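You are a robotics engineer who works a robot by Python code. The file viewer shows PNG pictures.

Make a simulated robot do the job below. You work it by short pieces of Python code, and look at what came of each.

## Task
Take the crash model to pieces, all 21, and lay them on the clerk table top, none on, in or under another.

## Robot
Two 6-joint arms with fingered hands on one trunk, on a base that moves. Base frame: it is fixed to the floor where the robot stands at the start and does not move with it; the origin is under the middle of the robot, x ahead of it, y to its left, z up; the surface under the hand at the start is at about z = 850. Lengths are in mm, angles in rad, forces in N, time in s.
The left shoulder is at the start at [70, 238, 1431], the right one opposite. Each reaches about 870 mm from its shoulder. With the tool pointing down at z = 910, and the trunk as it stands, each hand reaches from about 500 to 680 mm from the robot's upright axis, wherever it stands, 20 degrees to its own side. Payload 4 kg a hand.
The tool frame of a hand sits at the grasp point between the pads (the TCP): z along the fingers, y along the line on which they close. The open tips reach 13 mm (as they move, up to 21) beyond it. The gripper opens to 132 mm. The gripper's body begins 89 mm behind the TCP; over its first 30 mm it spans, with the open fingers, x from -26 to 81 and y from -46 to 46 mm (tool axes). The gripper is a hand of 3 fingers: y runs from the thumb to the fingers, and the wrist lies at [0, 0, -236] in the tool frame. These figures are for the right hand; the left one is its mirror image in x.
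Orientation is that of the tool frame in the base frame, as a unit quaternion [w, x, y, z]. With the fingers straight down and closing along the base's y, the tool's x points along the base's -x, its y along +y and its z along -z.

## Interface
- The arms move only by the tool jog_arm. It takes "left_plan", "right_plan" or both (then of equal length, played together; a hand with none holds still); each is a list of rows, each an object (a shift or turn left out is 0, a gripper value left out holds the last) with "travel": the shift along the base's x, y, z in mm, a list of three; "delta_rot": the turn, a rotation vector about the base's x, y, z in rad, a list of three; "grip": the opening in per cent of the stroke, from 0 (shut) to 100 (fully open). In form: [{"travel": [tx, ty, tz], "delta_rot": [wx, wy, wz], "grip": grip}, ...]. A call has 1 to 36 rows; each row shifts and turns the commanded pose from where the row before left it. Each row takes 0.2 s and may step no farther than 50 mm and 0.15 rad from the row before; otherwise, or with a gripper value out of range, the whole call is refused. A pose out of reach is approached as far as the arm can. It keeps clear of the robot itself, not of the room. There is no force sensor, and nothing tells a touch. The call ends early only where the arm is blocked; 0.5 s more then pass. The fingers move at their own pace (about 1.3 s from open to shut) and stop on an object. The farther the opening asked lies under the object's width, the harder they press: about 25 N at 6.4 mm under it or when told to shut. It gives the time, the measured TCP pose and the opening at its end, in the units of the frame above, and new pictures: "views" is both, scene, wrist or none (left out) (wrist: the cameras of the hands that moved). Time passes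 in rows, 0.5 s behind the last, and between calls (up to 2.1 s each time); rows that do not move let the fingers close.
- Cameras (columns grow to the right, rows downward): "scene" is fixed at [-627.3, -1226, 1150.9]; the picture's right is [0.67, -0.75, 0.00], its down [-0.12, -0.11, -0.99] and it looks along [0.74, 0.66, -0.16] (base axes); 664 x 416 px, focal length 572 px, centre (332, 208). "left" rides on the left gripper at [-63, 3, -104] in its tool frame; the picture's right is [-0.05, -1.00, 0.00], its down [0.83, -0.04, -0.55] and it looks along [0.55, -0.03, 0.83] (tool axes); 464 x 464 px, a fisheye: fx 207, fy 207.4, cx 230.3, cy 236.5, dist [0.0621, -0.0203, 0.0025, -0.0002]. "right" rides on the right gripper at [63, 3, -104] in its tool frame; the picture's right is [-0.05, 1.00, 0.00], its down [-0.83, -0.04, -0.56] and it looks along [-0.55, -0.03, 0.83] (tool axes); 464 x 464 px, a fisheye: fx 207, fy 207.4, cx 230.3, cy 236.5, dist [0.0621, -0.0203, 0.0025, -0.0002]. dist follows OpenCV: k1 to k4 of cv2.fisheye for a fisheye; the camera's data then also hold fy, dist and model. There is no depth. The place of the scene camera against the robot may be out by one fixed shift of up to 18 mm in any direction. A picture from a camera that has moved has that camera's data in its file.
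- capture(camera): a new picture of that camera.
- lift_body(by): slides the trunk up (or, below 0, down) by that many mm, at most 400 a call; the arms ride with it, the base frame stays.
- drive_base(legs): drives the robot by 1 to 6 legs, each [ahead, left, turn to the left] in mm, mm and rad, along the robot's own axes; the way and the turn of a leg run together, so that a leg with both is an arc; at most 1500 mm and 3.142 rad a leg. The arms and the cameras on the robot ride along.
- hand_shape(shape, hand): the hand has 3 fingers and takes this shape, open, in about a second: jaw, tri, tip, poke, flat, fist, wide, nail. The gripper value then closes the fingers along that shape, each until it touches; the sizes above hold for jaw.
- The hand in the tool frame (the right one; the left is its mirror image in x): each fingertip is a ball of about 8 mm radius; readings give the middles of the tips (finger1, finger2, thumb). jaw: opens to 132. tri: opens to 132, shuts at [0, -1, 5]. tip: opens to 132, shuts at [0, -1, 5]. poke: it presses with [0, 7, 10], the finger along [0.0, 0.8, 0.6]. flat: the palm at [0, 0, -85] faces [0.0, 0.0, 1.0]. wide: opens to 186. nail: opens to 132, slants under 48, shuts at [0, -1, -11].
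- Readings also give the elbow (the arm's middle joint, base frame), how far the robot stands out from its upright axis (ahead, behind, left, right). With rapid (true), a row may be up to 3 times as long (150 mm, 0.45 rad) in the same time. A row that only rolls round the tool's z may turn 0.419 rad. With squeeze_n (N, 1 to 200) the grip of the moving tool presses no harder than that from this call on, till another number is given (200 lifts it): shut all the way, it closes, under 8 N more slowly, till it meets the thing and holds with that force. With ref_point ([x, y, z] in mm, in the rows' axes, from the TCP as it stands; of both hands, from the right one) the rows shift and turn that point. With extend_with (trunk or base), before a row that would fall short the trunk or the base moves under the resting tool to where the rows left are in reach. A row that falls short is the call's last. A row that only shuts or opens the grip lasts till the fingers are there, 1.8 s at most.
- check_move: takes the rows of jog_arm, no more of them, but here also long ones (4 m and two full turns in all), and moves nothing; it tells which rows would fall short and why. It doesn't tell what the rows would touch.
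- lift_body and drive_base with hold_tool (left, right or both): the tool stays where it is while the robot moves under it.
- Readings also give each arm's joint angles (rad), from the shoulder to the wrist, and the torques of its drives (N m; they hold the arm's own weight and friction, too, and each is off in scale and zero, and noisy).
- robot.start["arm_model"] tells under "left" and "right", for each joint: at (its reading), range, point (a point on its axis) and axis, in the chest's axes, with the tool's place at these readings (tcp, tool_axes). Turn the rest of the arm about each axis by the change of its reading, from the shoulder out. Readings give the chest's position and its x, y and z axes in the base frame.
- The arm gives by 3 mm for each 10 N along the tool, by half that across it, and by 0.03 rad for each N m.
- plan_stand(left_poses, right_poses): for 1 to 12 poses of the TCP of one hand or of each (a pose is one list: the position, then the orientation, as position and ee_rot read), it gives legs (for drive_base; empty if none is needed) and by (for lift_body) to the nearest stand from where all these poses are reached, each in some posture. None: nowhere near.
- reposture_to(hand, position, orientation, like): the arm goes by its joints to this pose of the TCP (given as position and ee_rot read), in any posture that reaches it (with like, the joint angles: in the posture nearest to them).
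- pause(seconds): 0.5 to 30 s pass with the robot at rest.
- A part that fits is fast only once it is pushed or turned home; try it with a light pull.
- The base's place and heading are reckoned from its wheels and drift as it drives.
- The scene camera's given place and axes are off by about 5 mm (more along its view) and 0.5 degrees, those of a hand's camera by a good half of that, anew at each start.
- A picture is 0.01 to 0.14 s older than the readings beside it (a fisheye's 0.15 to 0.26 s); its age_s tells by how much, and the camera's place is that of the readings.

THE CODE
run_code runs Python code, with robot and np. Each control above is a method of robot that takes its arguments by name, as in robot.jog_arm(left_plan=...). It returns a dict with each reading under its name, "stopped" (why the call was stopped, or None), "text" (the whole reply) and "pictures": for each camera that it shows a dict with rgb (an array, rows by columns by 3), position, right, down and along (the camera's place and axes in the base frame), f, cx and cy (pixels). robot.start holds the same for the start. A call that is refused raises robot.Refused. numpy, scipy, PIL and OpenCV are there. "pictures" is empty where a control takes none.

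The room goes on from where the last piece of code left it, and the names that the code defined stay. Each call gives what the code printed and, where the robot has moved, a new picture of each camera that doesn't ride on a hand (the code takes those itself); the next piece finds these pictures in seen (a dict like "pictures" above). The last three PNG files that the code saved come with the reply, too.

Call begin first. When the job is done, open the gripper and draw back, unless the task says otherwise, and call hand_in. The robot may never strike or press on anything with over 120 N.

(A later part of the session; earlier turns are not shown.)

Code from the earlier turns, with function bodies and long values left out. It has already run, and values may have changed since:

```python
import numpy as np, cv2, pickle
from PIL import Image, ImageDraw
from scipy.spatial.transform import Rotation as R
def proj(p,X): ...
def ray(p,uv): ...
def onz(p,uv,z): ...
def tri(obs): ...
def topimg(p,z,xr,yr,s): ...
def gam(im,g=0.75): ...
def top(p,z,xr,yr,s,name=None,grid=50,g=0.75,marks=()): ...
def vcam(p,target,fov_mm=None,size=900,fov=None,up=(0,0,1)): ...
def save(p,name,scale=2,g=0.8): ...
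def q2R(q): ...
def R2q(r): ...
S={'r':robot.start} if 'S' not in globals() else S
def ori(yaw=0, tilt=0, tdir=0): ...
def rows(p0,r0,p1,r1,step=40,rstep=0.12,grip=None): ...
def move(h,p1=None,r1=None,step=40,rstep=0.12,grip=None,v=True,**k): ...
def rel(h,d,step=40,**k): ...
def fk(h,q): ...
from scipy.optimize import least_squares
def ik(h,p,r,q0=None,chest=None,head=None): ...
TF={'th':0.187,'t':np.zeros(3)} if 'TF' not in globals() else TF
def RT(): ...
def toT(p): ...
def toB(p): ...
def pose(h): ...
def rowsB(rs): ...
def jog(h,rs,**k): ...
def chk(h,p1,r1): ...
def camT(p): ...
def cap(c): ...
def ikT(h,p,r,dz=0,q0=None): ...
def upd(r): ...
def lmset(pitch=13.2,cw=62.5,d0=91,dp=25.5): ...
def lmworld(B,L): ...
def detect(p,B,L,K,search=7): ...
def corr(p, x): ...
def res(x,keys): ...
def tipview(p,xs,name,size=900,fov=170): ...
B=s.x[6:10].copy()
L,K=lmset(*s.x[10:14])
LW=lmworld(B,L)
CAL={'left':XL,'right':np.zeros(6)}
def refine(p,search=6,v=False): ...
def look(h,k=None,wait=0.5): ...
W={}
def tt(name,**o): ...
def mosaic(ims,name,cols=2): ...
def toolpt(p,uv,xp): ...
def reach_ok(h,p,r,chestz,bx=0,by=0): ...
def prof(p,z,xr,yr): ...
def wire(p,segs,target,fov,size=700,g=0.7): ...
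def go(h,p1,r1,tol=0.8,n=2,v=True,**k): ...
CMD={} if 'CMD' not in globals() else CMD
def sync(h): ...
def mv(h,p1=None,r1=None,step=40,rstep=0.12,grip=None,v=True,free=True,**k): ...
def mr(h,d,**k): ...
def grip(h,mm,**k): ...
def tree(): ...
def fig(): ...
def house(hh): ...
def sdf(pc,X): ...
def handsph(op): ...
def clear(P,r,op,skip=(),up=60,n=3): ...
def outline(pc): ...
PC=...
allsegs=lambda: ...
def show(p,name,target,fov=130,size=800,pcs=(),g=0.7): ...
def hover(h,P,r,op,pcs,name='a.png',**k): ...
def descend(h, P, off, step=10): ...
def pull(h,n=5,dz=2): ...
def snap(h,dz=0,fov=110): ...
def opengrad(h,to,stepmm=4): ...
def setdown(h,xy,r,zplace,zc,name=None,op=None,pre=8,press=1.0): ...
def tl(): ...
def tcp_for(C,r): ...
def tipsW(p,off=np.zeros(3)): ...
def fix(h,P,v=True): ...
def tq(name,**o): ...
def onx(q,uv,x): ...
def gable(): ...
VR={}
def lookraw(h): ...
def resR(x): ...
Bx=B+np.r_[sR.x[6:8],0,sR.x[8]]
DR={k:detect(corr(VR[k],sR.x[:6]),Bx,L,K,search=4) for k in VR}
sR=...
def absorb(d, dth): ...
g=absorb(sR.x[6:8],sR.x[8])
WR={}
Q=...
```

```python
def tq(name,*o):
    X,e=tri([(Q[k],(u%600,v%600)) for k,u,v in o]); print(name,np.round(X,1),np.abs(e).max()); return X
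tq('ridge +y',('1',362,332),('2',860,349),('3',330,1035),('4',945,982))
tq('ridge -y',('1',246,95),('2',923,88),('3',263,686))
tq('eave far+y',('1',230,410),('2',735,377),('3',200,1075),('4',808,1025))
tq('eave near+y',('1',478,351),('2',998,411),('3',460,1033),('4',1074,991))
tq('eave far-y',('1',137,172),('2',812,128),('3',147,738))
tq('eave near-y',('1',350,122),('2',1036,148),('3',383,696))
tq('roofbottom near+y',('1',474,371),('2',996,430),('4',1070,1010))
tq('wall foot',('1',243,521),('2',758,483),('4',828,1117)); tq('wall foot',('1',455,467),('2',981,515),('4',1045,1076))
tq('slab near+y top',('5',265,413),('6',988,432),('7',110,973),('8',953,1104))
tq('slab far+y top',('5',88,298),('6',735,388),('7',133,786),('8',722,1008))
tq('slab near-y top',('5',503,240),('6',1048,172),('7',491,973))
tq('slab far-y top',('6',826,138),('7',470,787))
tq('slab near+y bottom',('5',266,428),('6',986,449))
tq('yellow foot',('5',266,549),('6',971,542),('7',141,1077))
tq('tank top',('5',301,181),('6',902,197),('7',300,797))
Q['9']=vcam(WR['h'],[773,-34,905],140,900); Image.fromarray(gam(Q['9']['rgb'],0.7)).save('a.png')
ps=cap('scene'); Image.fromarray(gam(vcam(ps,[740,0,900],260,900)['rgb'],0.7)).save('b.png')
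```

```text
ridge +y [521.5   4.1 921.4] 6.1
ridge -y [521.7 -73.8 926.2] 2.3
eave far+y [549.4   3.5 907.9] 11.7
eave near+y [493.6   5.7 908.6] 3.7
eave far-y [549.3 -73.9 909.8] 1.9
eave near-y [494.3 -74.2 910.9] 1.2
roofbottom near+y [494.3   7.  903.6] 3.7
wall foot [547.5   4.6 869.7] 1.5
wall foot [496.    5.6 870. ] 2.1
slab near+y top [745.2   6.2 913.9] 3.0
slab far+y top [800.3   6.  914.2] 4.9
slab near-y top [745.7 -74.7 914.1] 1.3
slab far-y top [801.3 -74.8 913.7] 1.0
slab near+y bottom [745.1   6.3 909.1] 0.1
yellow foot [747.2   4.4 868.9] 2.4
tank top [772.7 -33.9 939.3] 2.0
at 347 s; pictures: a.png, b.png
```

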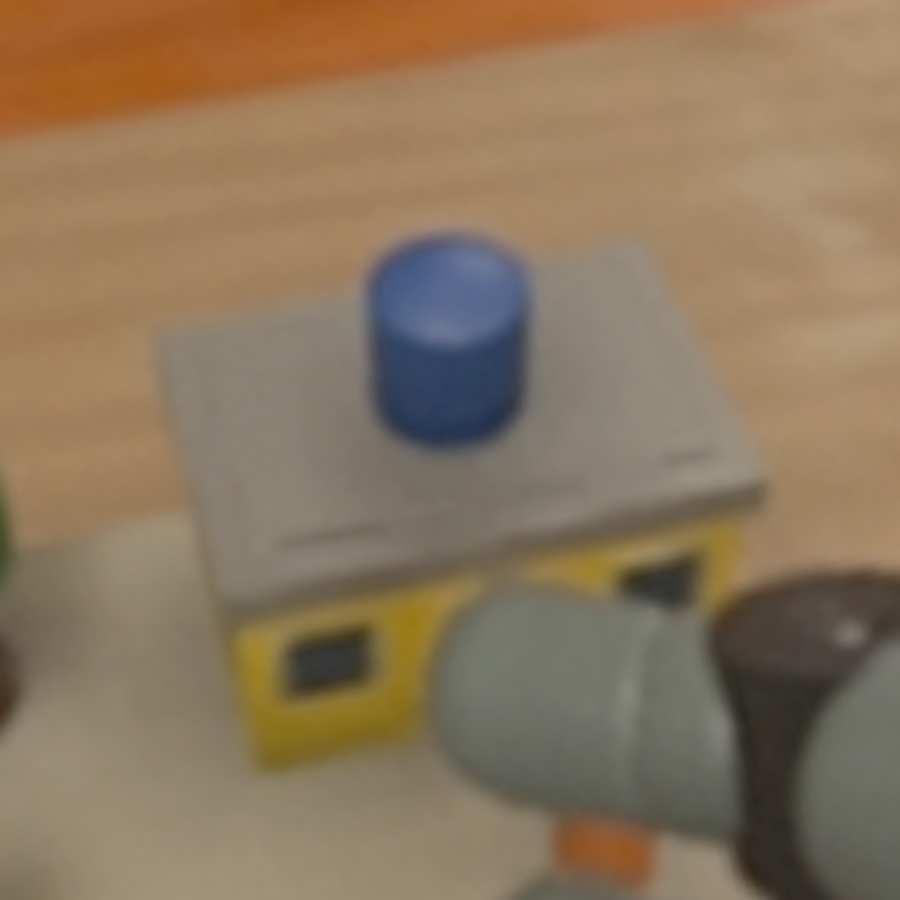

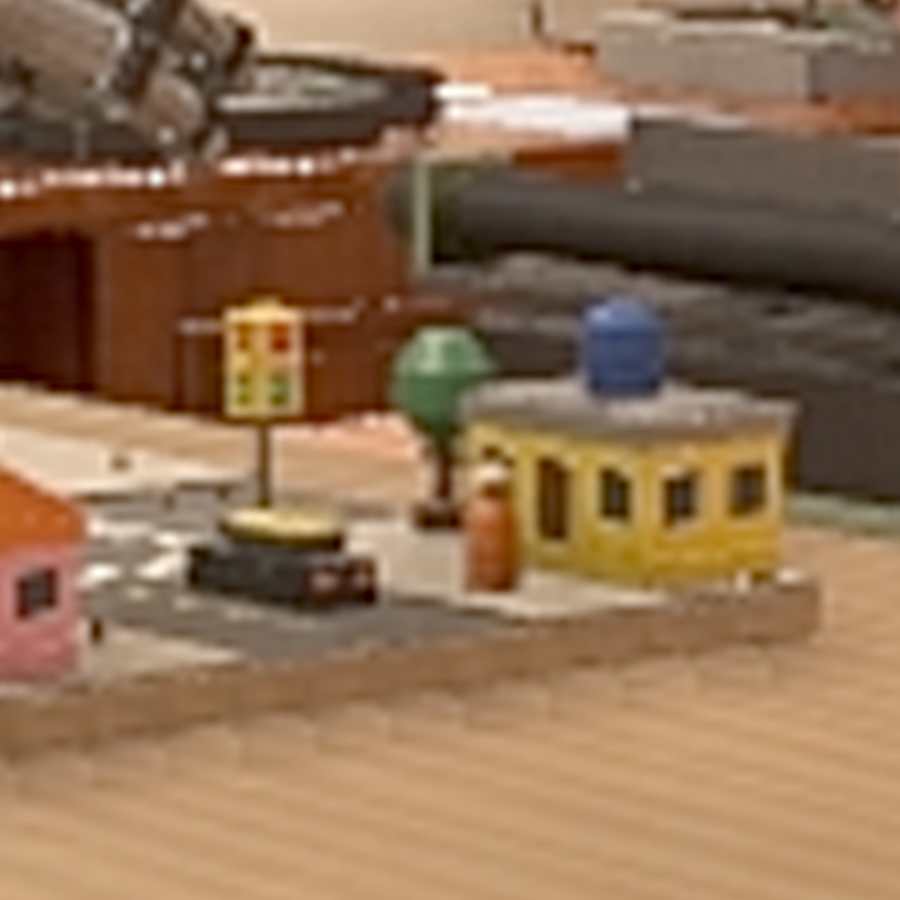

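```python
PC['pink']=dict(at=[521.5,-34,868,0],g=house(35)); PC['oroof']=dict(at=[521.5,-34,903.5,0],g=gable())
PC['yellow']=dict(at=[773,-34.3,868,0],g=house(40)); PC['slab']=dict(at=[773,-34.3,908.3,0],g=[('b',0,0,0,5.7,27.7,40.5),('b',0,0,5.7,7.5,22,35)]); PC['tank']=dict(at=[772.7,-34,916,0],g=[('c',0,0,0,22,11,0)])
PC['sign']=dict(at=[578.5,59.6,867,0],g=[('b',0,0,0,7,10,10),('c',0,0,7,38,2,0),('b',-1,0,38,61,4,11.5)])
mv('right',[630,80,1040],ori(-180,0,0),rstep=0.14)
mv('right',[630,90,1040],ori(-80,0,0),rstep=0.14)
mv('right',[630,100,1040],ori(24,0,0),rstep=0.14)
upd(robot.lift_body(by=-52)); sync('left'); sync('right')
rr=ori(24); G=np.array([630-4*np.cos(.42),104-4*np.sin(.42),883])
print(clear(G,rr,42,skip=['red']),chk('right',G,rr))
q,off=hover('right',G+[0,0,62],rr,42,['red'])
mosaic([wire(p,outline(PC['red']),[630,104,876],100,600) for p in (W['i'],W['f'],W['d'],WR['c'])],'b.png')
```

```text
right at [ 629.7   80.  1041.7] err [-0.3 -0.   1.7] rot [0. 0. 2.] open 40.8
right at [ 631.    91.4 1040.9] err [1.  1.4 0.9] rot [2. 3. 4.] open 40.8
right at [ 629.5  100.7 1041.2] err [-0.5  0.7  1.2] rot [-2.  6.  2.] open 40.8
[(5.3, 'board'), (41.5, 'sign'), (43.6, 'taxi')] every row is in reach
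right at [626.1 102.5 942.3] err [-0.2  0.1 -2.7] rot [-3.  3. -2.] open 42.0
marks 31 shift [-2.3 -2.1 -0.5] turn [ 3.9 -1.3 -0.5] rms 0.3
TCP offset [-2.2 -1.8 -0.3]
at 358 s; pictures: scene, a.png, b.png
```

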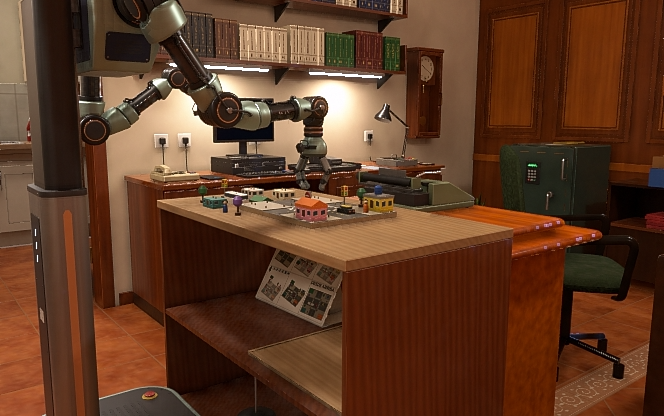

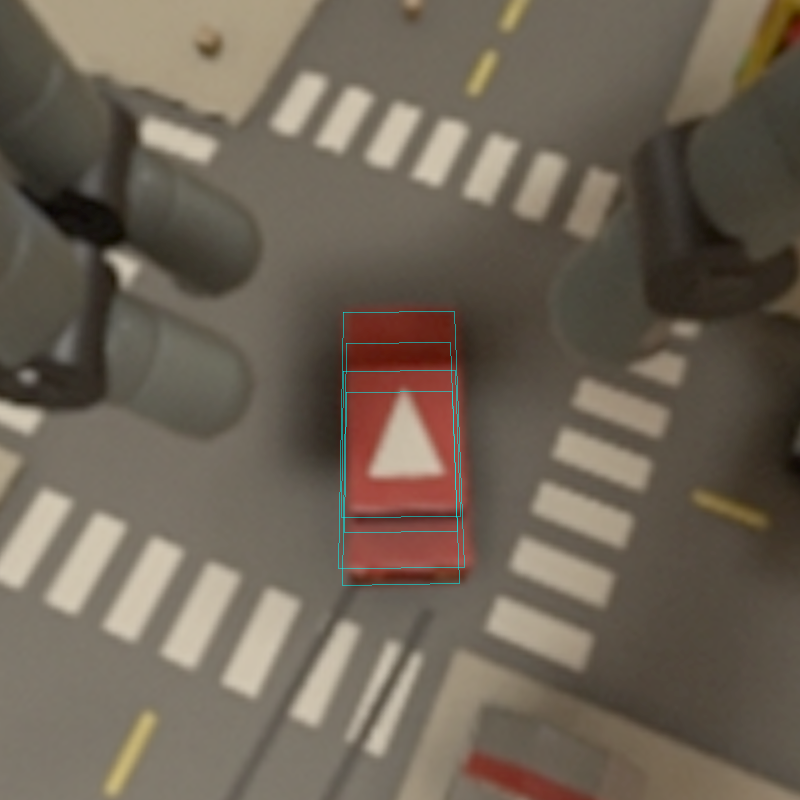

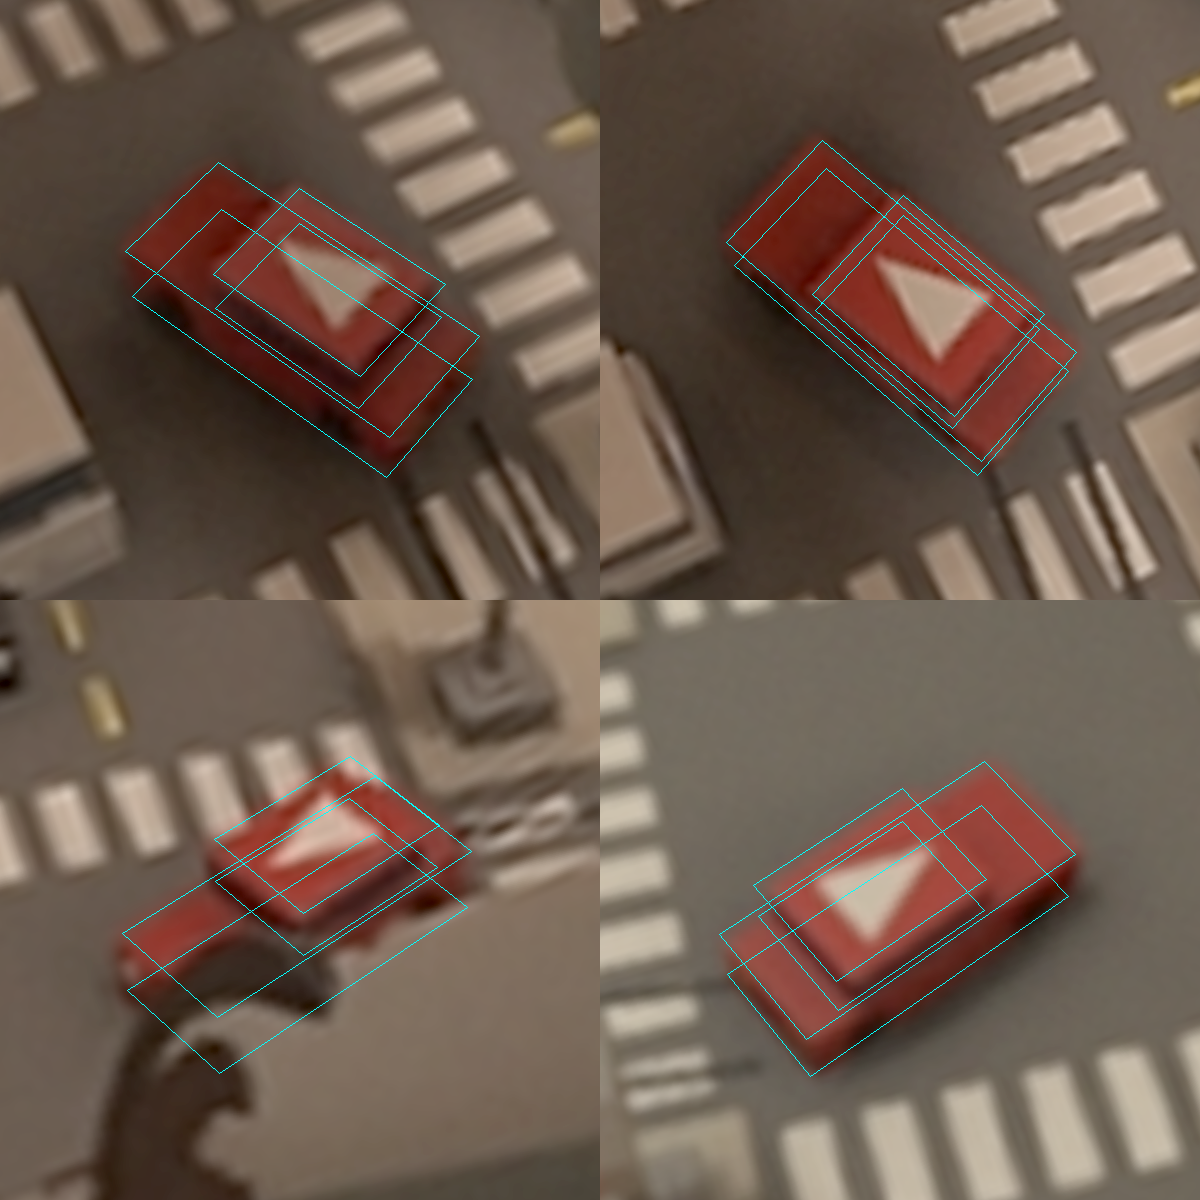

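```python
rr=ori(25.3); mv('right',None,rr,v=False)
G=np.array([627.3,102.3,882]); descend('right',G+[0,0,5],off); q,off=fix('right',G)
print(pose('right')[0],S['r']['right_joint torques'])
ims=[]; snap('right',0,100); grip('right',17,squeeze_n=18); snap('right',0,100); zg=CMD['right'][0][2]
pull('right',7,2); snap('right',0,100)
mosaic(ims,'a.png'); print(zg)
```

```text
right at [630.5 103.5 888. ] err [ 0.1 -0.3  0.5] rot [1. 1. 3.] open 42.0
marks 29 shift [-1.7 -1.5 -0.7] turn [ 3.7 -2.7 -1.1] rms 0.24
left to go [-1.4 -0.1 -5.3]
[629.83 104.33 883.8 ] [14.8, -1.64, -0.4, 6.43, 0.0, 0.13, -0.06]
opening 20.6 [[12.4, 18.7, 4.5], [-11.9, 17.5, 5.1], [-0.8, -17.4, 3.4]]
    [629.69 104.51 883.6 ] [15.58, -1.67, -0.4, 6.72, -0.1, 0.09, -0.09]
    [-0.  -0.   0.2] [15.48, -2.06, -0.41, 6.25, -0.06, 0.03, -0.09] 20.4 [[12.4, 18.7, 4.5], [-11.9, 17.5, 5.1], [-0.2, -18.9, 3.8]]
    [ 0.8  0.5 -0.8] [16.16, -0.98, -0.44, 6.78, -0.13, 0.13, -0.12] 20.6 [[12.4, 18.7, 4.5], [-11.9, 17.5, 5.1], [-0.2, -18.9, 3.8]]
    [-1.3 -0.1 -0.6] [14.99, -1.08, -0.34, 6.79, -0.28, -0.1, -0.12] 20.5 [[12.4, 18.7, 4.5], [-11.9, 17.5, 5.1], [-0.2, -18.9, 3.8]]
    [-1.2 -1.  -0.2] [15.59, -1.82, -0.36, 6.26, 0.0, 0.14, -0.1] 20.2 [[12.4, 18.7, 4.5], [-11.9, 17.5, 5.1], [-0.2, -18.9, 3.8]]
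    [-1.   0.1  0.7] [14.74, -2.24, -0.42, 6.5, -0.01, 0.0, -0.09] 20.3 [[12.4, 18.7, 4.5], [-11.9, 17.5, 5.1], [-0.2, -18.9, 3.8]]
    [ 0.1 -0.7  0.5] [14.73, -2.19, -0.29, 6.8, 0.01, -0.03, -0.12] 20.7 [[12.4, 18.7, 4.5], [-11.9, 17.5, 5.1], [-0.2, -18.9, 3.8]]
    [-1.6 -1.9 -0.5] [15.55, -1.46, -0.37, 6.6, 0.09, -0.03, -0.13] 20.7 [[12.4, 18.7, 4.5], [-11.9, 17.5, 5.1], [-0.2, -18.9, 3.8]]
883.3880747026461
at 367 s; pictures: scene, a.png
```

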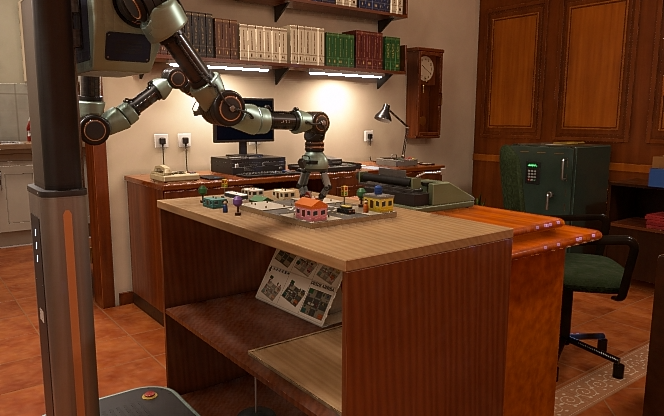

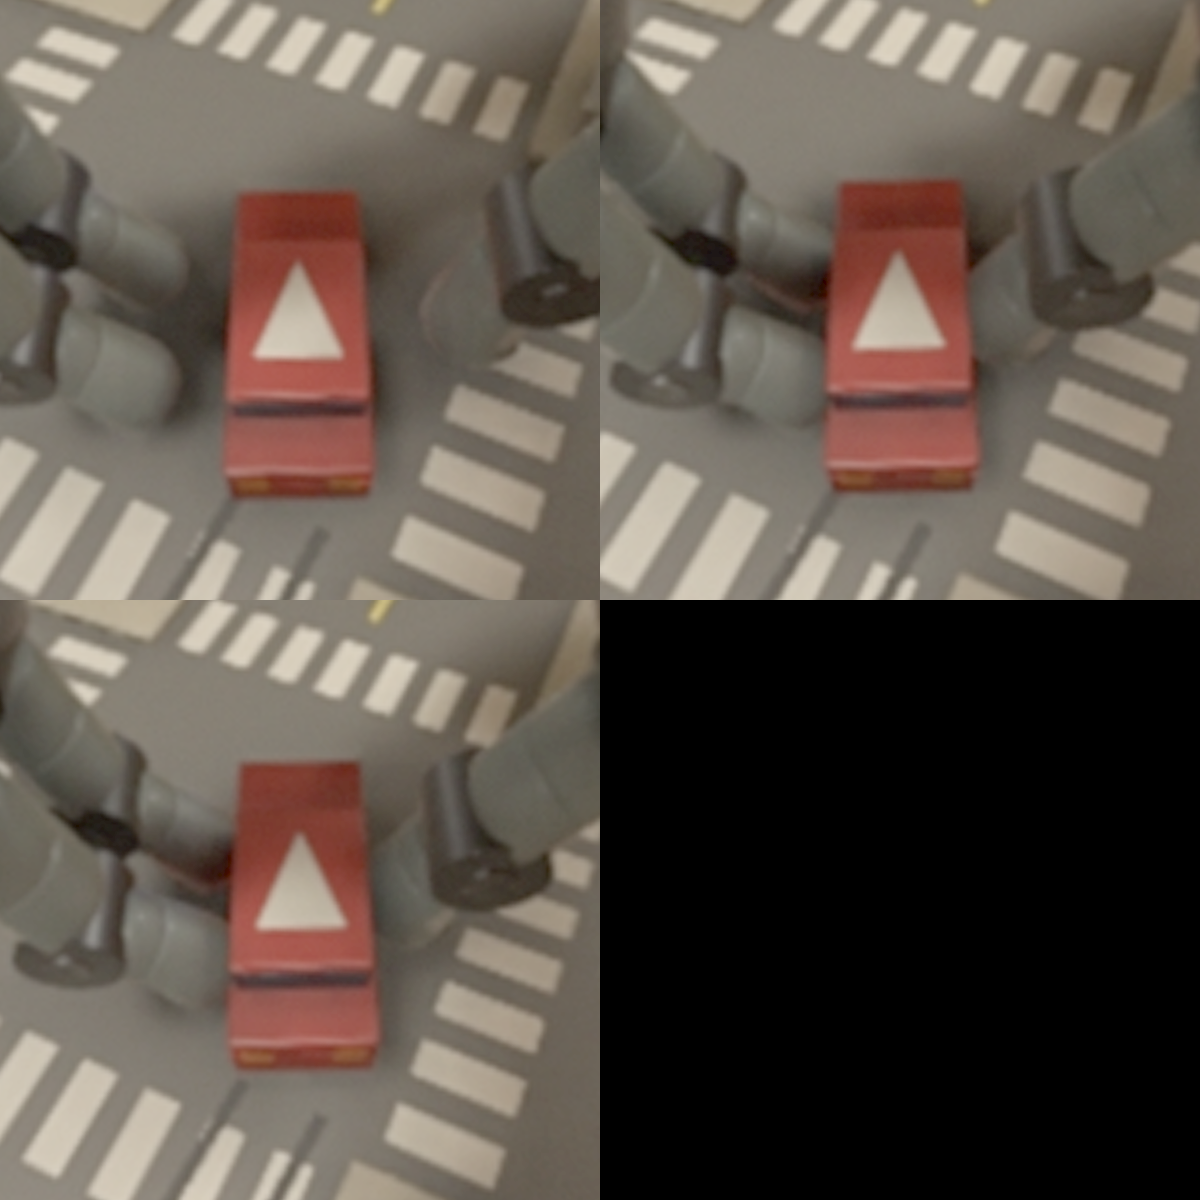

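```python
print(chk('right',[425,85,965],ori(0)),chk('right',[425,85,867],ori(0)),clear([425,85,867],ori(0),42,skip=['red']))
setdown('right',[425,85],ori(0),zg-16,968,press=1)
ims=[]; snap('right',0,120); opengrad('right',42); snap('right',0,120)
mr('right',[0,0,95],step=20); PC['red']['at']=[429,85,848,0]
mosaic(ims,'a.png')
```

```text
every row is in reach every row is in reach [(41.9, 'board'), (63.0, 'oroof'), (66.1, 'pink')]
right at [423.6  84.1 875.5] err [-1.4 -0.9  0.1] rot [ 1. -6. -1.] open 20.7
    [4.74, -2.14, -0.35, 7.09, 0.02, 0.09, -0.09] 20.7
right at [422.9  84.1 866.8] err [-1.7 -0.6  0.4] rot [ 2. -2. -1.] open 20.5
    [5.21, -2.21, -0.39, 5.86, -0.16, 0.2, -0.13] 20.5
opened 41.2
right at [425.7  82.1 960.8] err [ 1.1 -2.6 -0.6] rot [ 0. -2. -1.] open 41.7
at 376 s; pictures: scene, a.png
```

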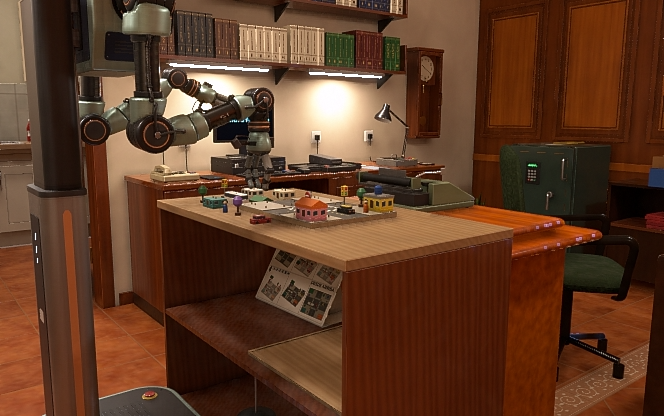

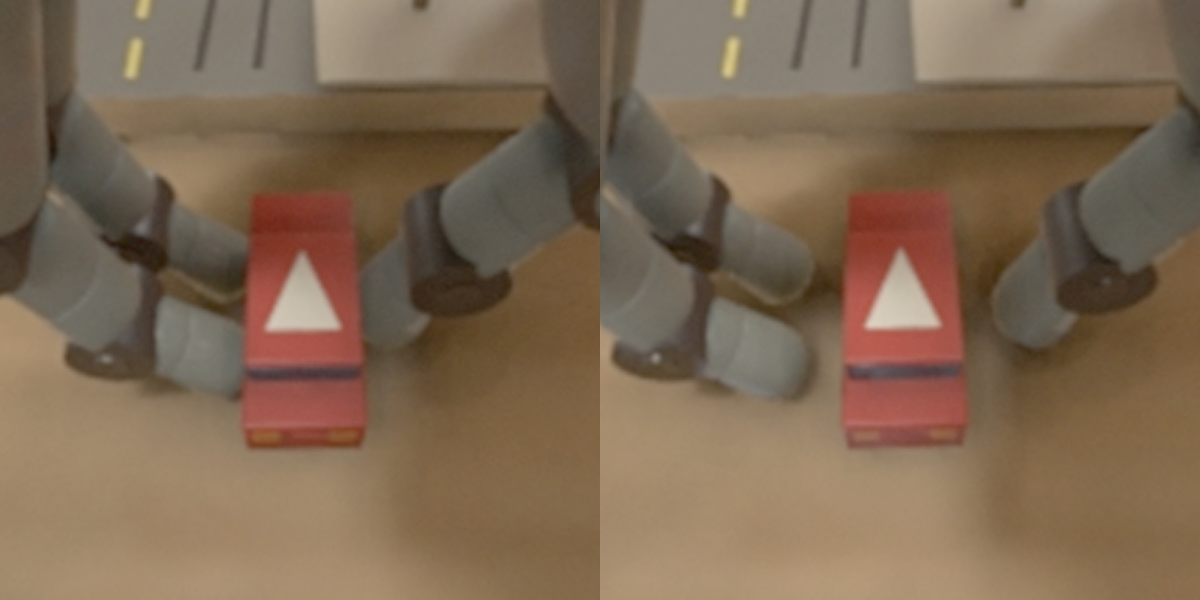

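```python
r0=ori(0)
G=np.array([521.5,-34,918.3]); print(clear(G,r0,99,skip=['oroof']))
mv('right',[450,-20,965],r0,grip=99/1.32,v=False)
q,off=hover('right',G+[0,0,47],r0,99,['oroof'])
print(chk('right',[545,-190,866],r0),clear([545,-190,866],r0,99,skip=['oroof']))
```

```text
[(12.5, 'pink'), (36.7, 'sign'), (40.6, 'board')]
right at [525.  -32.4 964.8] err [ 3.5  1.6 -0.5] rot [ 0.  0. -2.] open 97.3
marks 26 shift [-0.5 -1.2 -0.3] turn [ 0.2 -1.5 -0.2] rms 0.11
TCP offset [-0.4 -1.2 -0.2]
every row is in reach [(42.4, 'board'), (47.2, 'pink'), (134.0, 'taxi')]
at 380 s; pictures: scene, a.png
```

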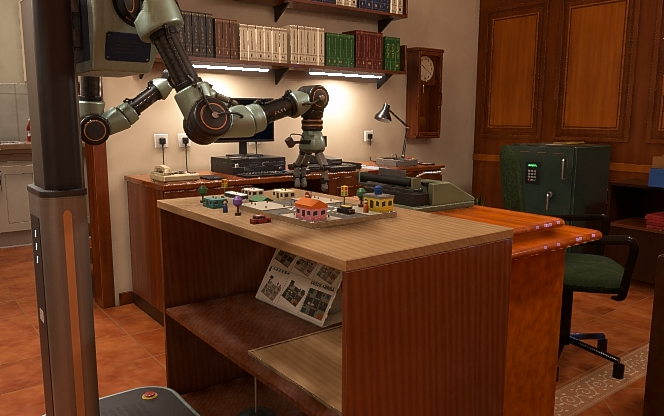

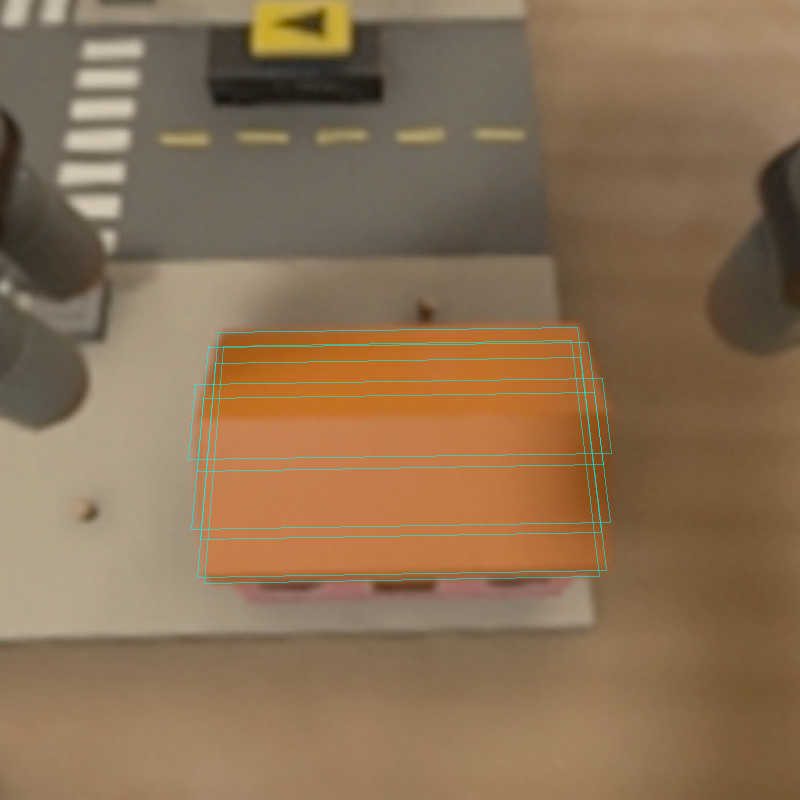

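```python
G=np.array([521.5,-34.2,919]); descend('right',G,off); q,off=fix('right',G)
ims=[]; grip('right',74.5,squeeze_n=22); snap('right',-10,160); zg=CMD['right'][0][2]
pull('right',7,2); snap('right',-10,160)
ims.append(gam(vcam(cap('scene'),[521,-34,910],200,600)['rgb'],0.7))
mosaic(ims,'a.png'); print(zg)
```

```text
right at [519.  -33.3 920.5] err [-0.4  0.7  0.4] rot [ 0.  0. -1.] open 97.3
marks 21 shift [-0.2 -1.2  0. ] turn [ 0.  -1.9 -1.6] rms 0.17
left to go [ 2.5  0.5 -1.8]
opening 75.9 [[13.1, 45.8, 4.3], [-12.1, 46.3, 5.3], [-0.3, -48.6, 4.6]]
    [520.81 -32.72 919.2 ] [10.11, 3.16, -0.35, 6.28, -0.05, 0.15, -0.09]
    [-0.5  1.6  0.3] [9.67, 4.07, -0.43, 6.8, -0.23, -0.05, -0.05] 76.7 [[13.1, 45.8, 4.3], [-12.1, 46.3, 5.3], [0.2, -49.0, 4.1]]
    [-1.7  1.4 -0.4] [9.8, 3.96, -0.36, 6.67, -0.18, -0.12, -0.08] 76.5 [[13.1, 45.8, 4.3], [-12.1, 46.3, 5.3], [0.2, -49.0, 4.1]]
    [-0.7  0.7  0. ] [9.81, 4.03, -0.41, 6.71, -0.23, -0.19, -0.08] 76.5 [[13.1, 45.8, 4.3], [-12.1, 46.3, 5.3], [0.2, -49.0, 4.1]]
    [-0.9 -0.5  0. ] [9.51, 3.27, -0.39, 6.74, -0.02, -0.03, -0.06] 76.5 [[13.1, 45.8, 4.3], [-12.1, 46.3, 5.3], [0.2, -49.0, 4.1]]
    [ 0.2 -1.1 -1.1] [9.8, 3.13, -0.37, 6.8, 0.08, -0.03, -0.06] 76.5 [[13.1, 45.8, 4.3], [-12.1, 46.3, 5.3], [0.2, -49.0, 4.1]]
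    [-1.6 -0.5 -0.6] [10.49, 2.68, -0.43, 6.75, -0.09, -0.04, -0.07] 76.5 [[13.1, 45.8, 4.3], [-12.1, 46.3, 5.3], [0.2, -49.0, 4.1]]
    [-2.  -0.3 -0.5] [10.46, 3.45, -0.39, 6.63, 0.05, 0.0, -0.08] 76.5 [[13.1, 45.8, 4.3], [-12.1, 46.3, 5.3], [0.2, -49.0, 4.1]]
918.7905160288062
at 390 s; pictures: scene, a.png
```

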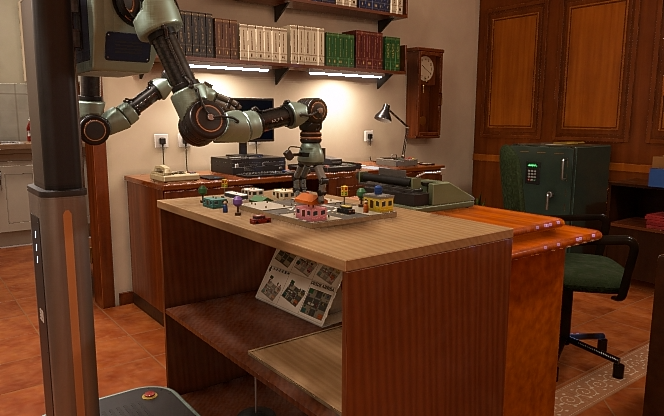

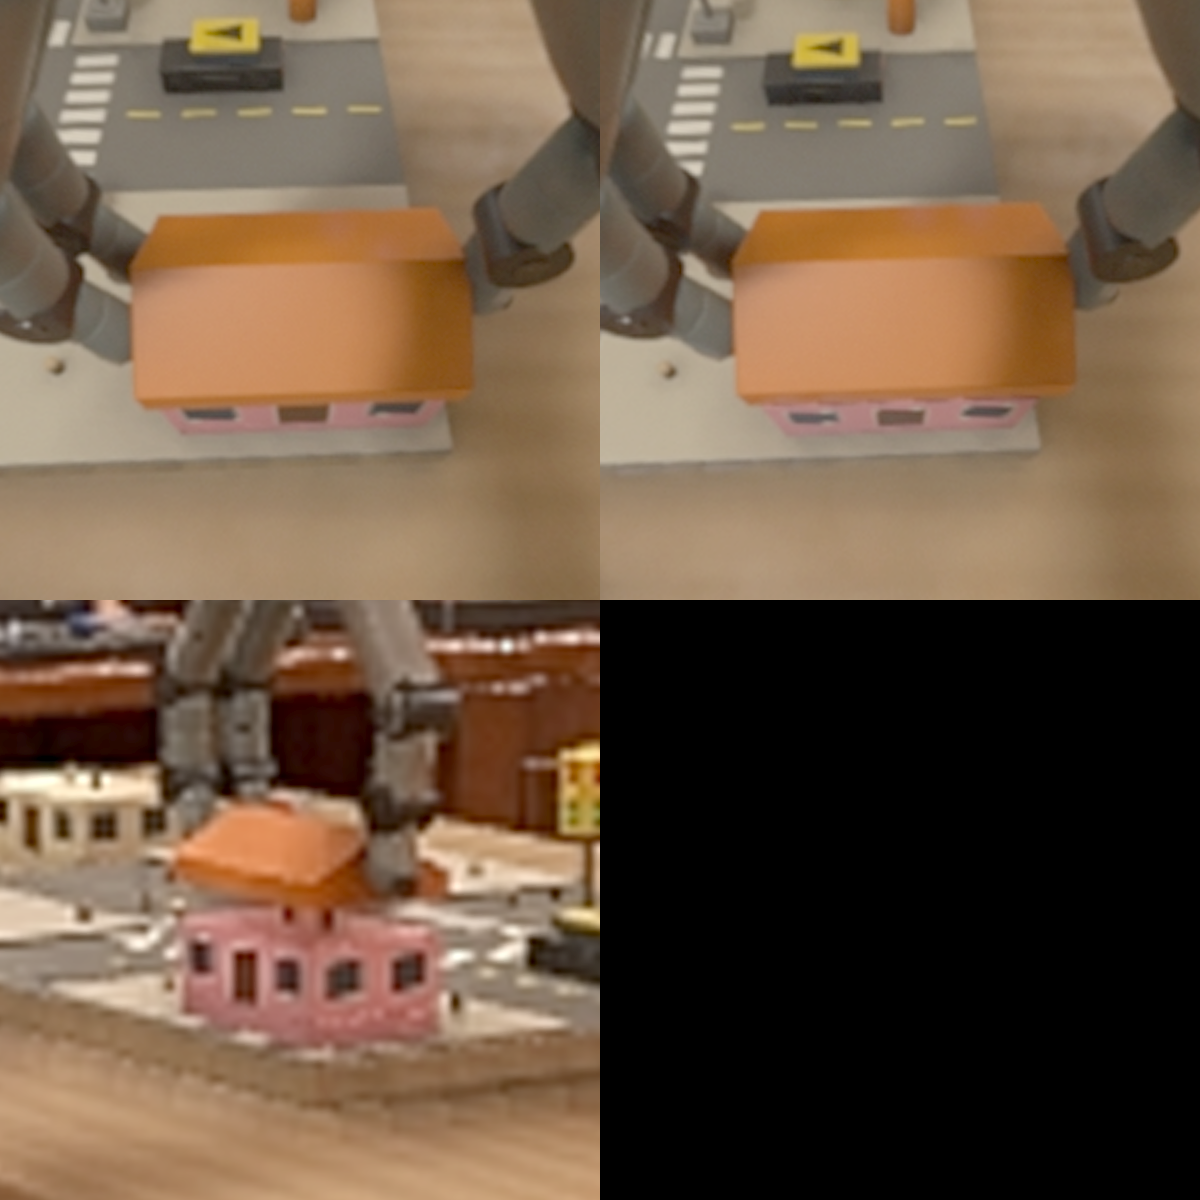

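```python
setdown('right',[540,-175],r0,865,950,press=0.3)
ims=[]; snap('right',0,170); opengrad('right',99); snap('right',0,170)
mr('right',[0,0,85],step=20); PC['oroof']['at']=[540,-175,848,0]
r90=ori(-90); G=np.array([521.5,-34,890]); print(clear(G,r90,70,skip=['pink']))
mv('right',[525,-110,955],r90,grip=70/1.32,v=False,rstep=0.14)
q,off=hover('right',G+[0,0,62],r90,70,['pink'],name='b.png')
mosaic(ims,'a.png')
print(chk('right',[440,-170,870],r90),clear([440,-170,870],r90,70,skip=['pink']))
```

```text
right at [ 539.4 -174.5  872.9] err [-0.6  0.5 -0.1] rot [-1. -0. -1.] open 76.6
    [10.96, 6.84, -0.42, 6.25, 0.02, 0.01, -0.05] 76.6
right at [ 539.5 -174.4  866.1] err [-0.3  0.5  1.4] rot [-2. -2. -1.] open 76.6
    [10.32, 4.99, -0.42, 4.72, 0.1, 0.3, -0.13] 76.6
opened 99.9
right at [ 539.8 -176.1  949. ] err [-0.1 -1.3 -0.7] rot [-0. -0. -1.] open 99.5
[(12.3, 'board'), (58.6, 'sign'), (82.3, 'oroof')]
right at [519.5 -31.9 953.8] err [-2.   2.1  1.8] rot [0. 0. 1.] open 69.4
marks 15 shift [ 0.3 -0.7 -0.7] turn [-0.8  0.  -0.4] rms 0.27
TCP offset [ 0.3 -0.8 -0.7]
every row is in reach [(22.4, 'oroof'), (68.8, 'board'), (202.1, 'taxi')]
at 404 s; pictures: scene, b.png, a.png
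```

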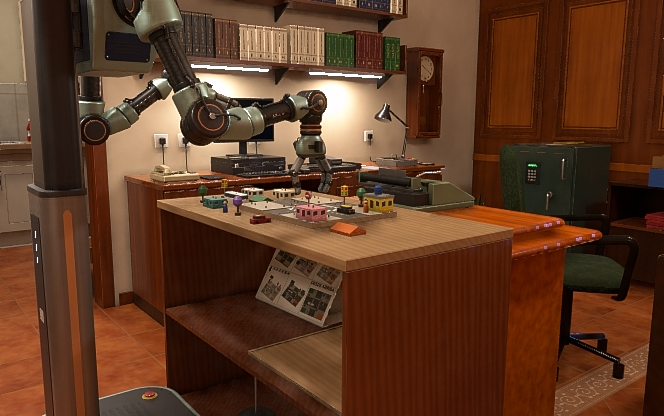

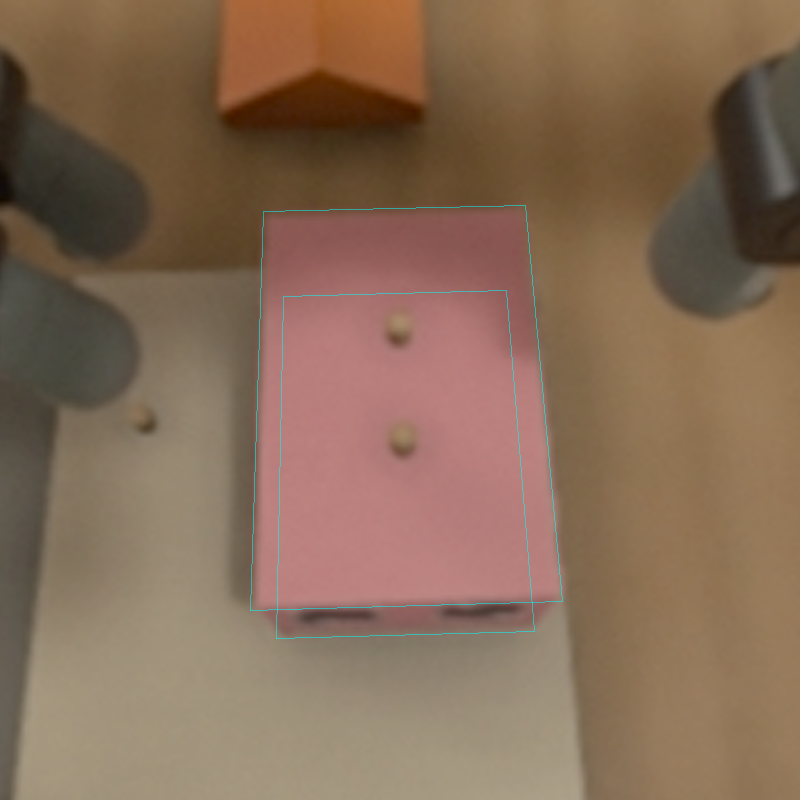

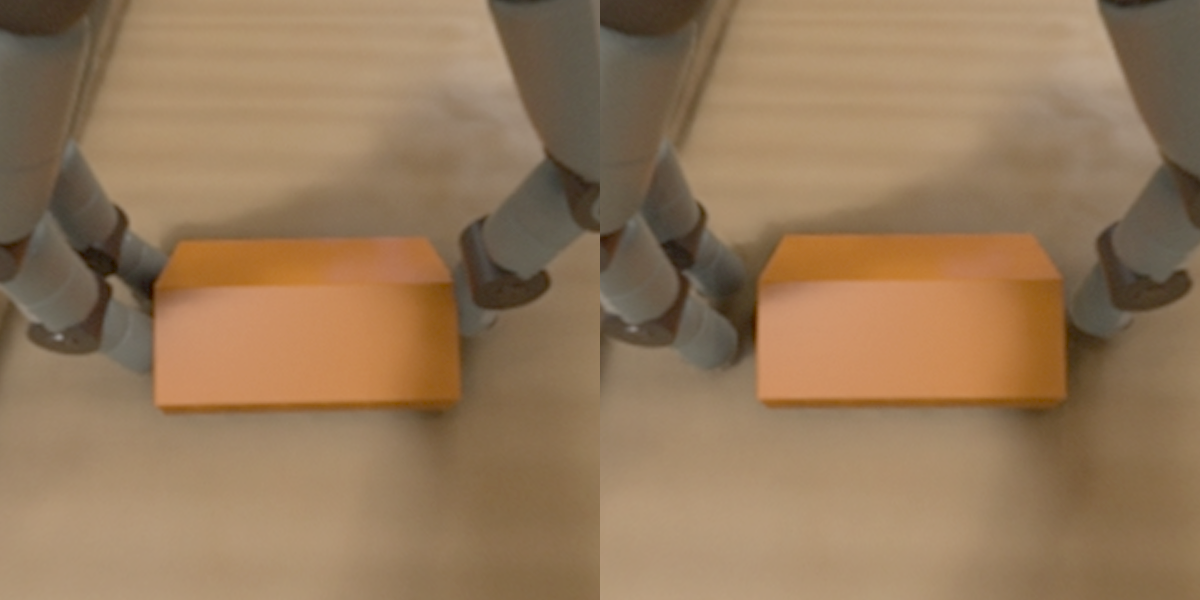

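```python
G=np.array([521.7,-34,890]); descend('right',G,off); q,off=fix('right',G)
ims=[]; grip('right',45,squeeze_n=24); snap('right',-10,160); zg=CMD['right'][0][2]
pull('right',7,2); snap('right',-10,160)
mosaic(ims,'a.png'); print(zg)
```

```text
right at [523.7 -33.8 889.5] err [0.5 0.3 0.1] rot [-2.  1.  0.] open 69.4
few marks 4
left to go [-1.8 -0.3  0.2]
opening 48.3 [[11.9, 31.6, 5.3], [-11.6, 31.8, 5.0], [0.4, -31.8, 3.0]]
    [521.23 -34.37 888.7 ] [10.42, 2.82, -0.36, 7.14, 0.12, 0.14, -0.07]
    [-1.   0.3  0.8] [11.54, 2.53, -0.41, 6.99, -0.16, 0.67, -0.16] 47.9 [[11.9, 31.6, 5.3], [-11.6, 31.8, 5.0], [0.1, -32.0, 4.2]]
    [-0.2  0.6 -0.7] [12.22, 3.5, -0.39, 7.99, 0.04, 0.61, -0.06] 47.9 [[11.9, 31.6, 5.3], [-11.6, 31.8, 5.0], [0.1, -32.0, 4.2]]
    [-0.9 -0.7 -0.6] [9.85, 3.29, -0.42, 7.04, 0.12, 0.15, -0.09] 47.7 [[11.9, 31.6, 5.3], [-11.6, 31.8, 5.0], [0.1, -32.0, 4.2]]
    [-2.4 -1.2 -1.3] [9.95, 3.24, -0.37, 6.83, 0.06, 0.03, -0.07] 47.7 [[11.9, 31.6, 5.3], [-11.6, 31.8, 5.0], [0.1, -32.0, 4.2]]
    [-0.7  0.3  0.7] [10.5, 2.6, -0.33, 6.73, 0.02, 0.09, -0.1] 47.7 [[11.9, 31.6, 5.3], [-11.6, 31.8, 5.0], [0.1, -32.0, 4.2]]
    [-1.3 -0.6 -0. ] [10.62, 3.45, -0.36, 6.9, 0.07, 0.01, -0.07] 47.7 [[11.9, 31.6, 5.3], [-11.6, 31.8, 5.0], [0.1, -32.0, 4.2]]
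    [-1.  -1.   0.3] [9.8, 3.3, -0.3, 6.82, 0.06, 0.05, -0.08] 47.7 [[11.9, 31.6, 5.3], [-11.6, 31.8, 5.0], [0.1, -32.0, 4.2]]
889.6048379992801
at 414 s; pictures: scene, a.png
```

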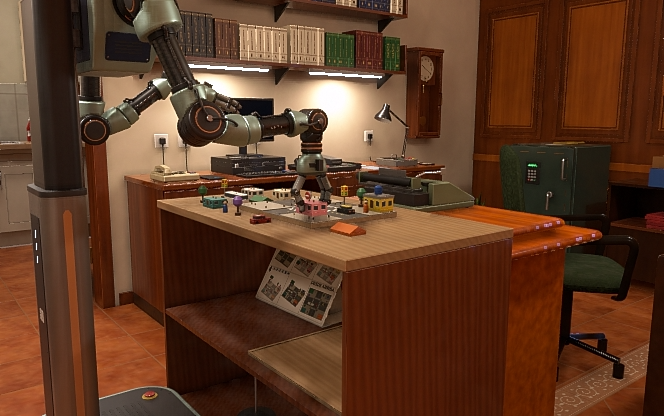

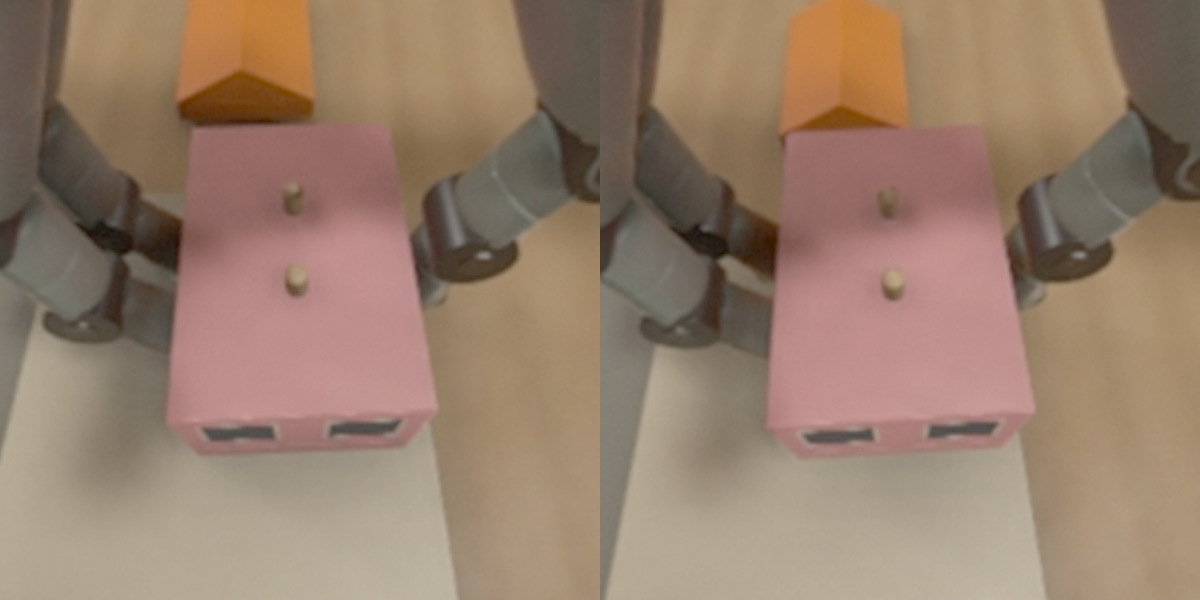

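```python
setdown('right',[438,-170],r90,zg-19,945,press=0.7)
ims=[]; snap('right',0,170); opengrad('right',70); snap('right',0,170)
mr('right',[0,0,90],step=20); PC['pink']['at']=[438,-170,848,0]
G=np.array([577.5,59.6,921.5]); print(clear(G,r90,30,skip=['sign']))
mv('right',[540,0,965],r90,grip=30/1.32,v=False)
q,off=hover('right',G+[0,0,42],r90,30,['sign'],name='b.png')
mosaic(ims,'a.png')
```

```text
right at [ 438.3 -172.1  878.7] err [ 0.3 -2.1  0.1] rot [ 1. -1.  2.] open 47.7
    [5.81, 8.39, -0.39, 5.57, -0.04, 0.16, -0.04] 47.7
right at [ 438.4 -171.3  869.6] err [ 0.3 -0.7 -0.3] rot [ 1. -1.  2.] open 47.7
    [5.49, 8.41, -0.29, 5.2, 0.05, 0.19, -0.06] 47.7
opened 68.9
right at [ 437.5 -170.6  959.9] err [-0.6  0.1 -0. ] rot [-1.  1. -0.] open 69.0
[(43.8, 'board'), (65.8, 'taxi'), (77.6, 'tlB')]
right at [577.   60.2 961.5] err [-0.5  0.6 -2. ] rot [0. 0. 1.] open 30.6
marks 35 shift [ 0.4 -1.1  0.5] turn [-1.9  0.  -1. ] rms 0.26
TCP offset [ 0.3 -1.3  0.6]
at 426 s; pictures: scene, b.png, a.png
```

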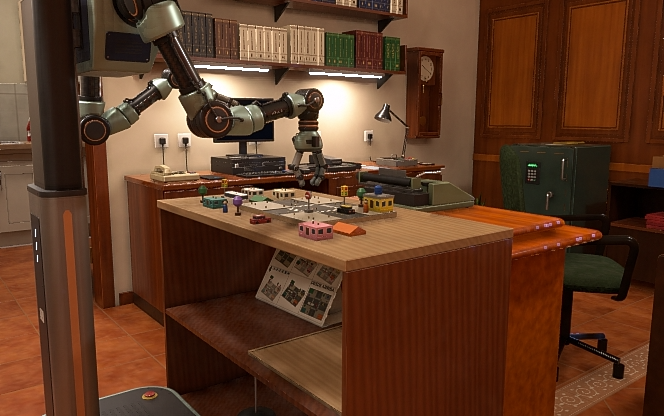

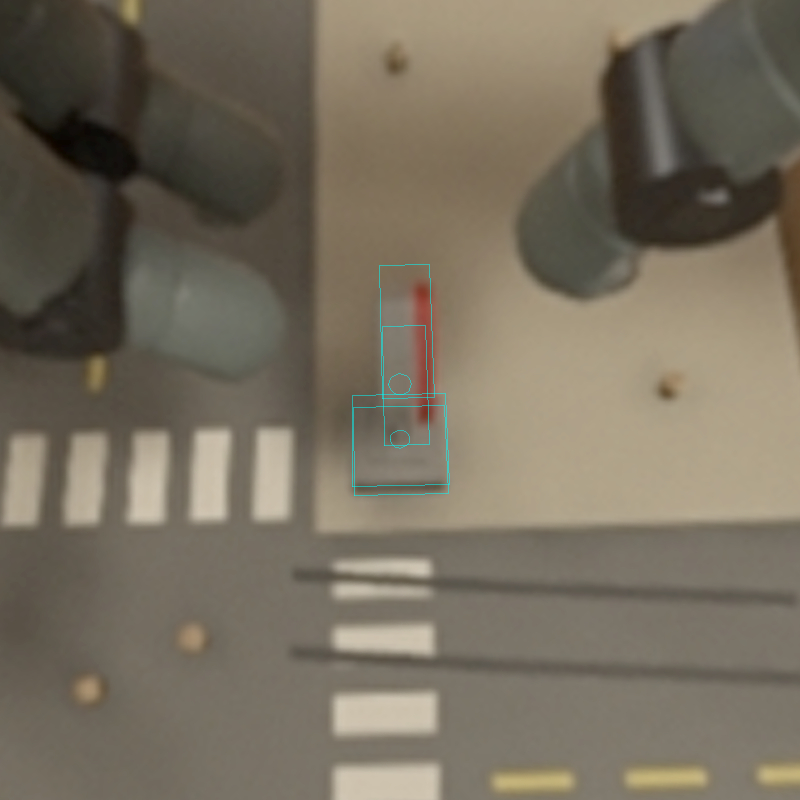

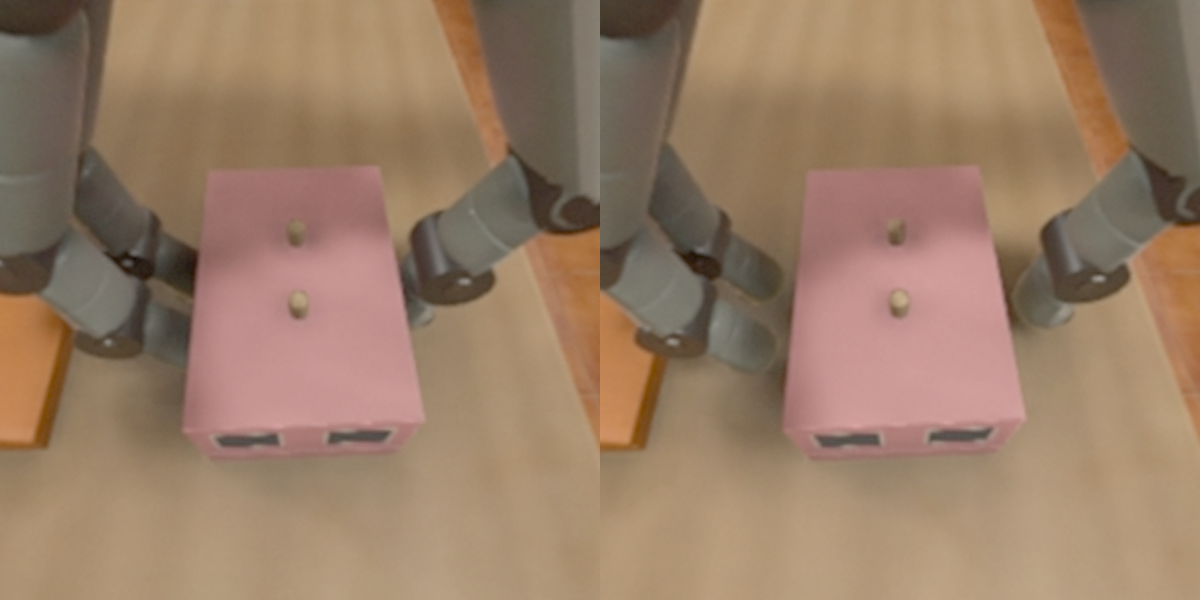

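```python
G=np.array([577.3,59.6,921.5]); descend('right',G,off); q,off=fix('right',G)
ims=[]; snap('right',0,80); grip('right',2,squeeze_n=12); snap('right',0,80); zg=CMD['right'][0][2]
pull('right',6,2); snap('right',0,80)
ims.append(gam(vcam(cap('scene'),[578,60,910],200,600)['rgb'],0.7))
mosaic(ims,'a.png'); print(zg)
```

```text
right at [576.3  59.7 920.4] err [-1.1 -0.5 -1.7] rot [0. 0. 0.] open 30.6
marks 29 shift [-2.2  0.1 -1.3] turn [-2.2  0.4 -0.2] rms 0.51
left to go [ 3.1 -0.1  2. ]
opening 4.0 [[12.4, 10.4, 5.8], [-11.2, 11.1, 4.6], [0.3, -12.1, 4.8]]
    [579.59  58.9  923.9 ] [12.94, -0.79, -0.35, 6.51, 0.03, 0.21, -0.11]
    [-0.6 -1.1 -1.3] [14.26, -0.06, -0.4, 7.74, -0.01, 0.26, -0.12] 3.3 [[12.4, 10.4, 5.8], [-11.2, 11.1, 4.6], [-0.7, -10.4, 3.6]]
    [ 0.8 -0.5  0.8] [13.44, -0.36, -0.45, 7.73, 0.16, 0.01, -0.15] 3.7 [[11.7, 9.5, 5.0], [-11.2, 11.1, 4.6], [-0.7, -10.4, 3.6]]
    [ 1.5 -1.2  0.5] [13.21, -0.26, -0.43, 6.38, 0.08, 0.06, -0.12] 3.8 [[11.7, 9.5, 5.0], [-12.6, 9.0, 3.7], [-0.2, -9.6, 2.6]]
    [ 0.5 -1.2  1. ] [12.34, -0.26, -0.42, 6.88, 0.03, 0.01, -0.09] 3.8 [[11.7, 9.5, 5.0], [-12.6, 9.0, 3.7], [-0.2, -9.6, 2.6]]
    [-0.3 -0.9  0.8] [12.58, -0.29, -0.4, 6.68, 0.04, 0.02, -0.1] 3.8 [[11.7, 9.5, 5.0], [-12.6, 9.0, 3.7], [-0.2, -9.6, 2.6]]
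    [ 0.4 -1.  -1.6] [13.11, -1.05, -0.33, 6.43, 0.0, -0.01, -0.1] 3.8 [[11.7, 9.5, 5.0], [-12.6, 9.0, 3.7], [-0.2, -9.6, 2.6]]
923.2619334336326
at 435 s; pictures: scene, a.png
```

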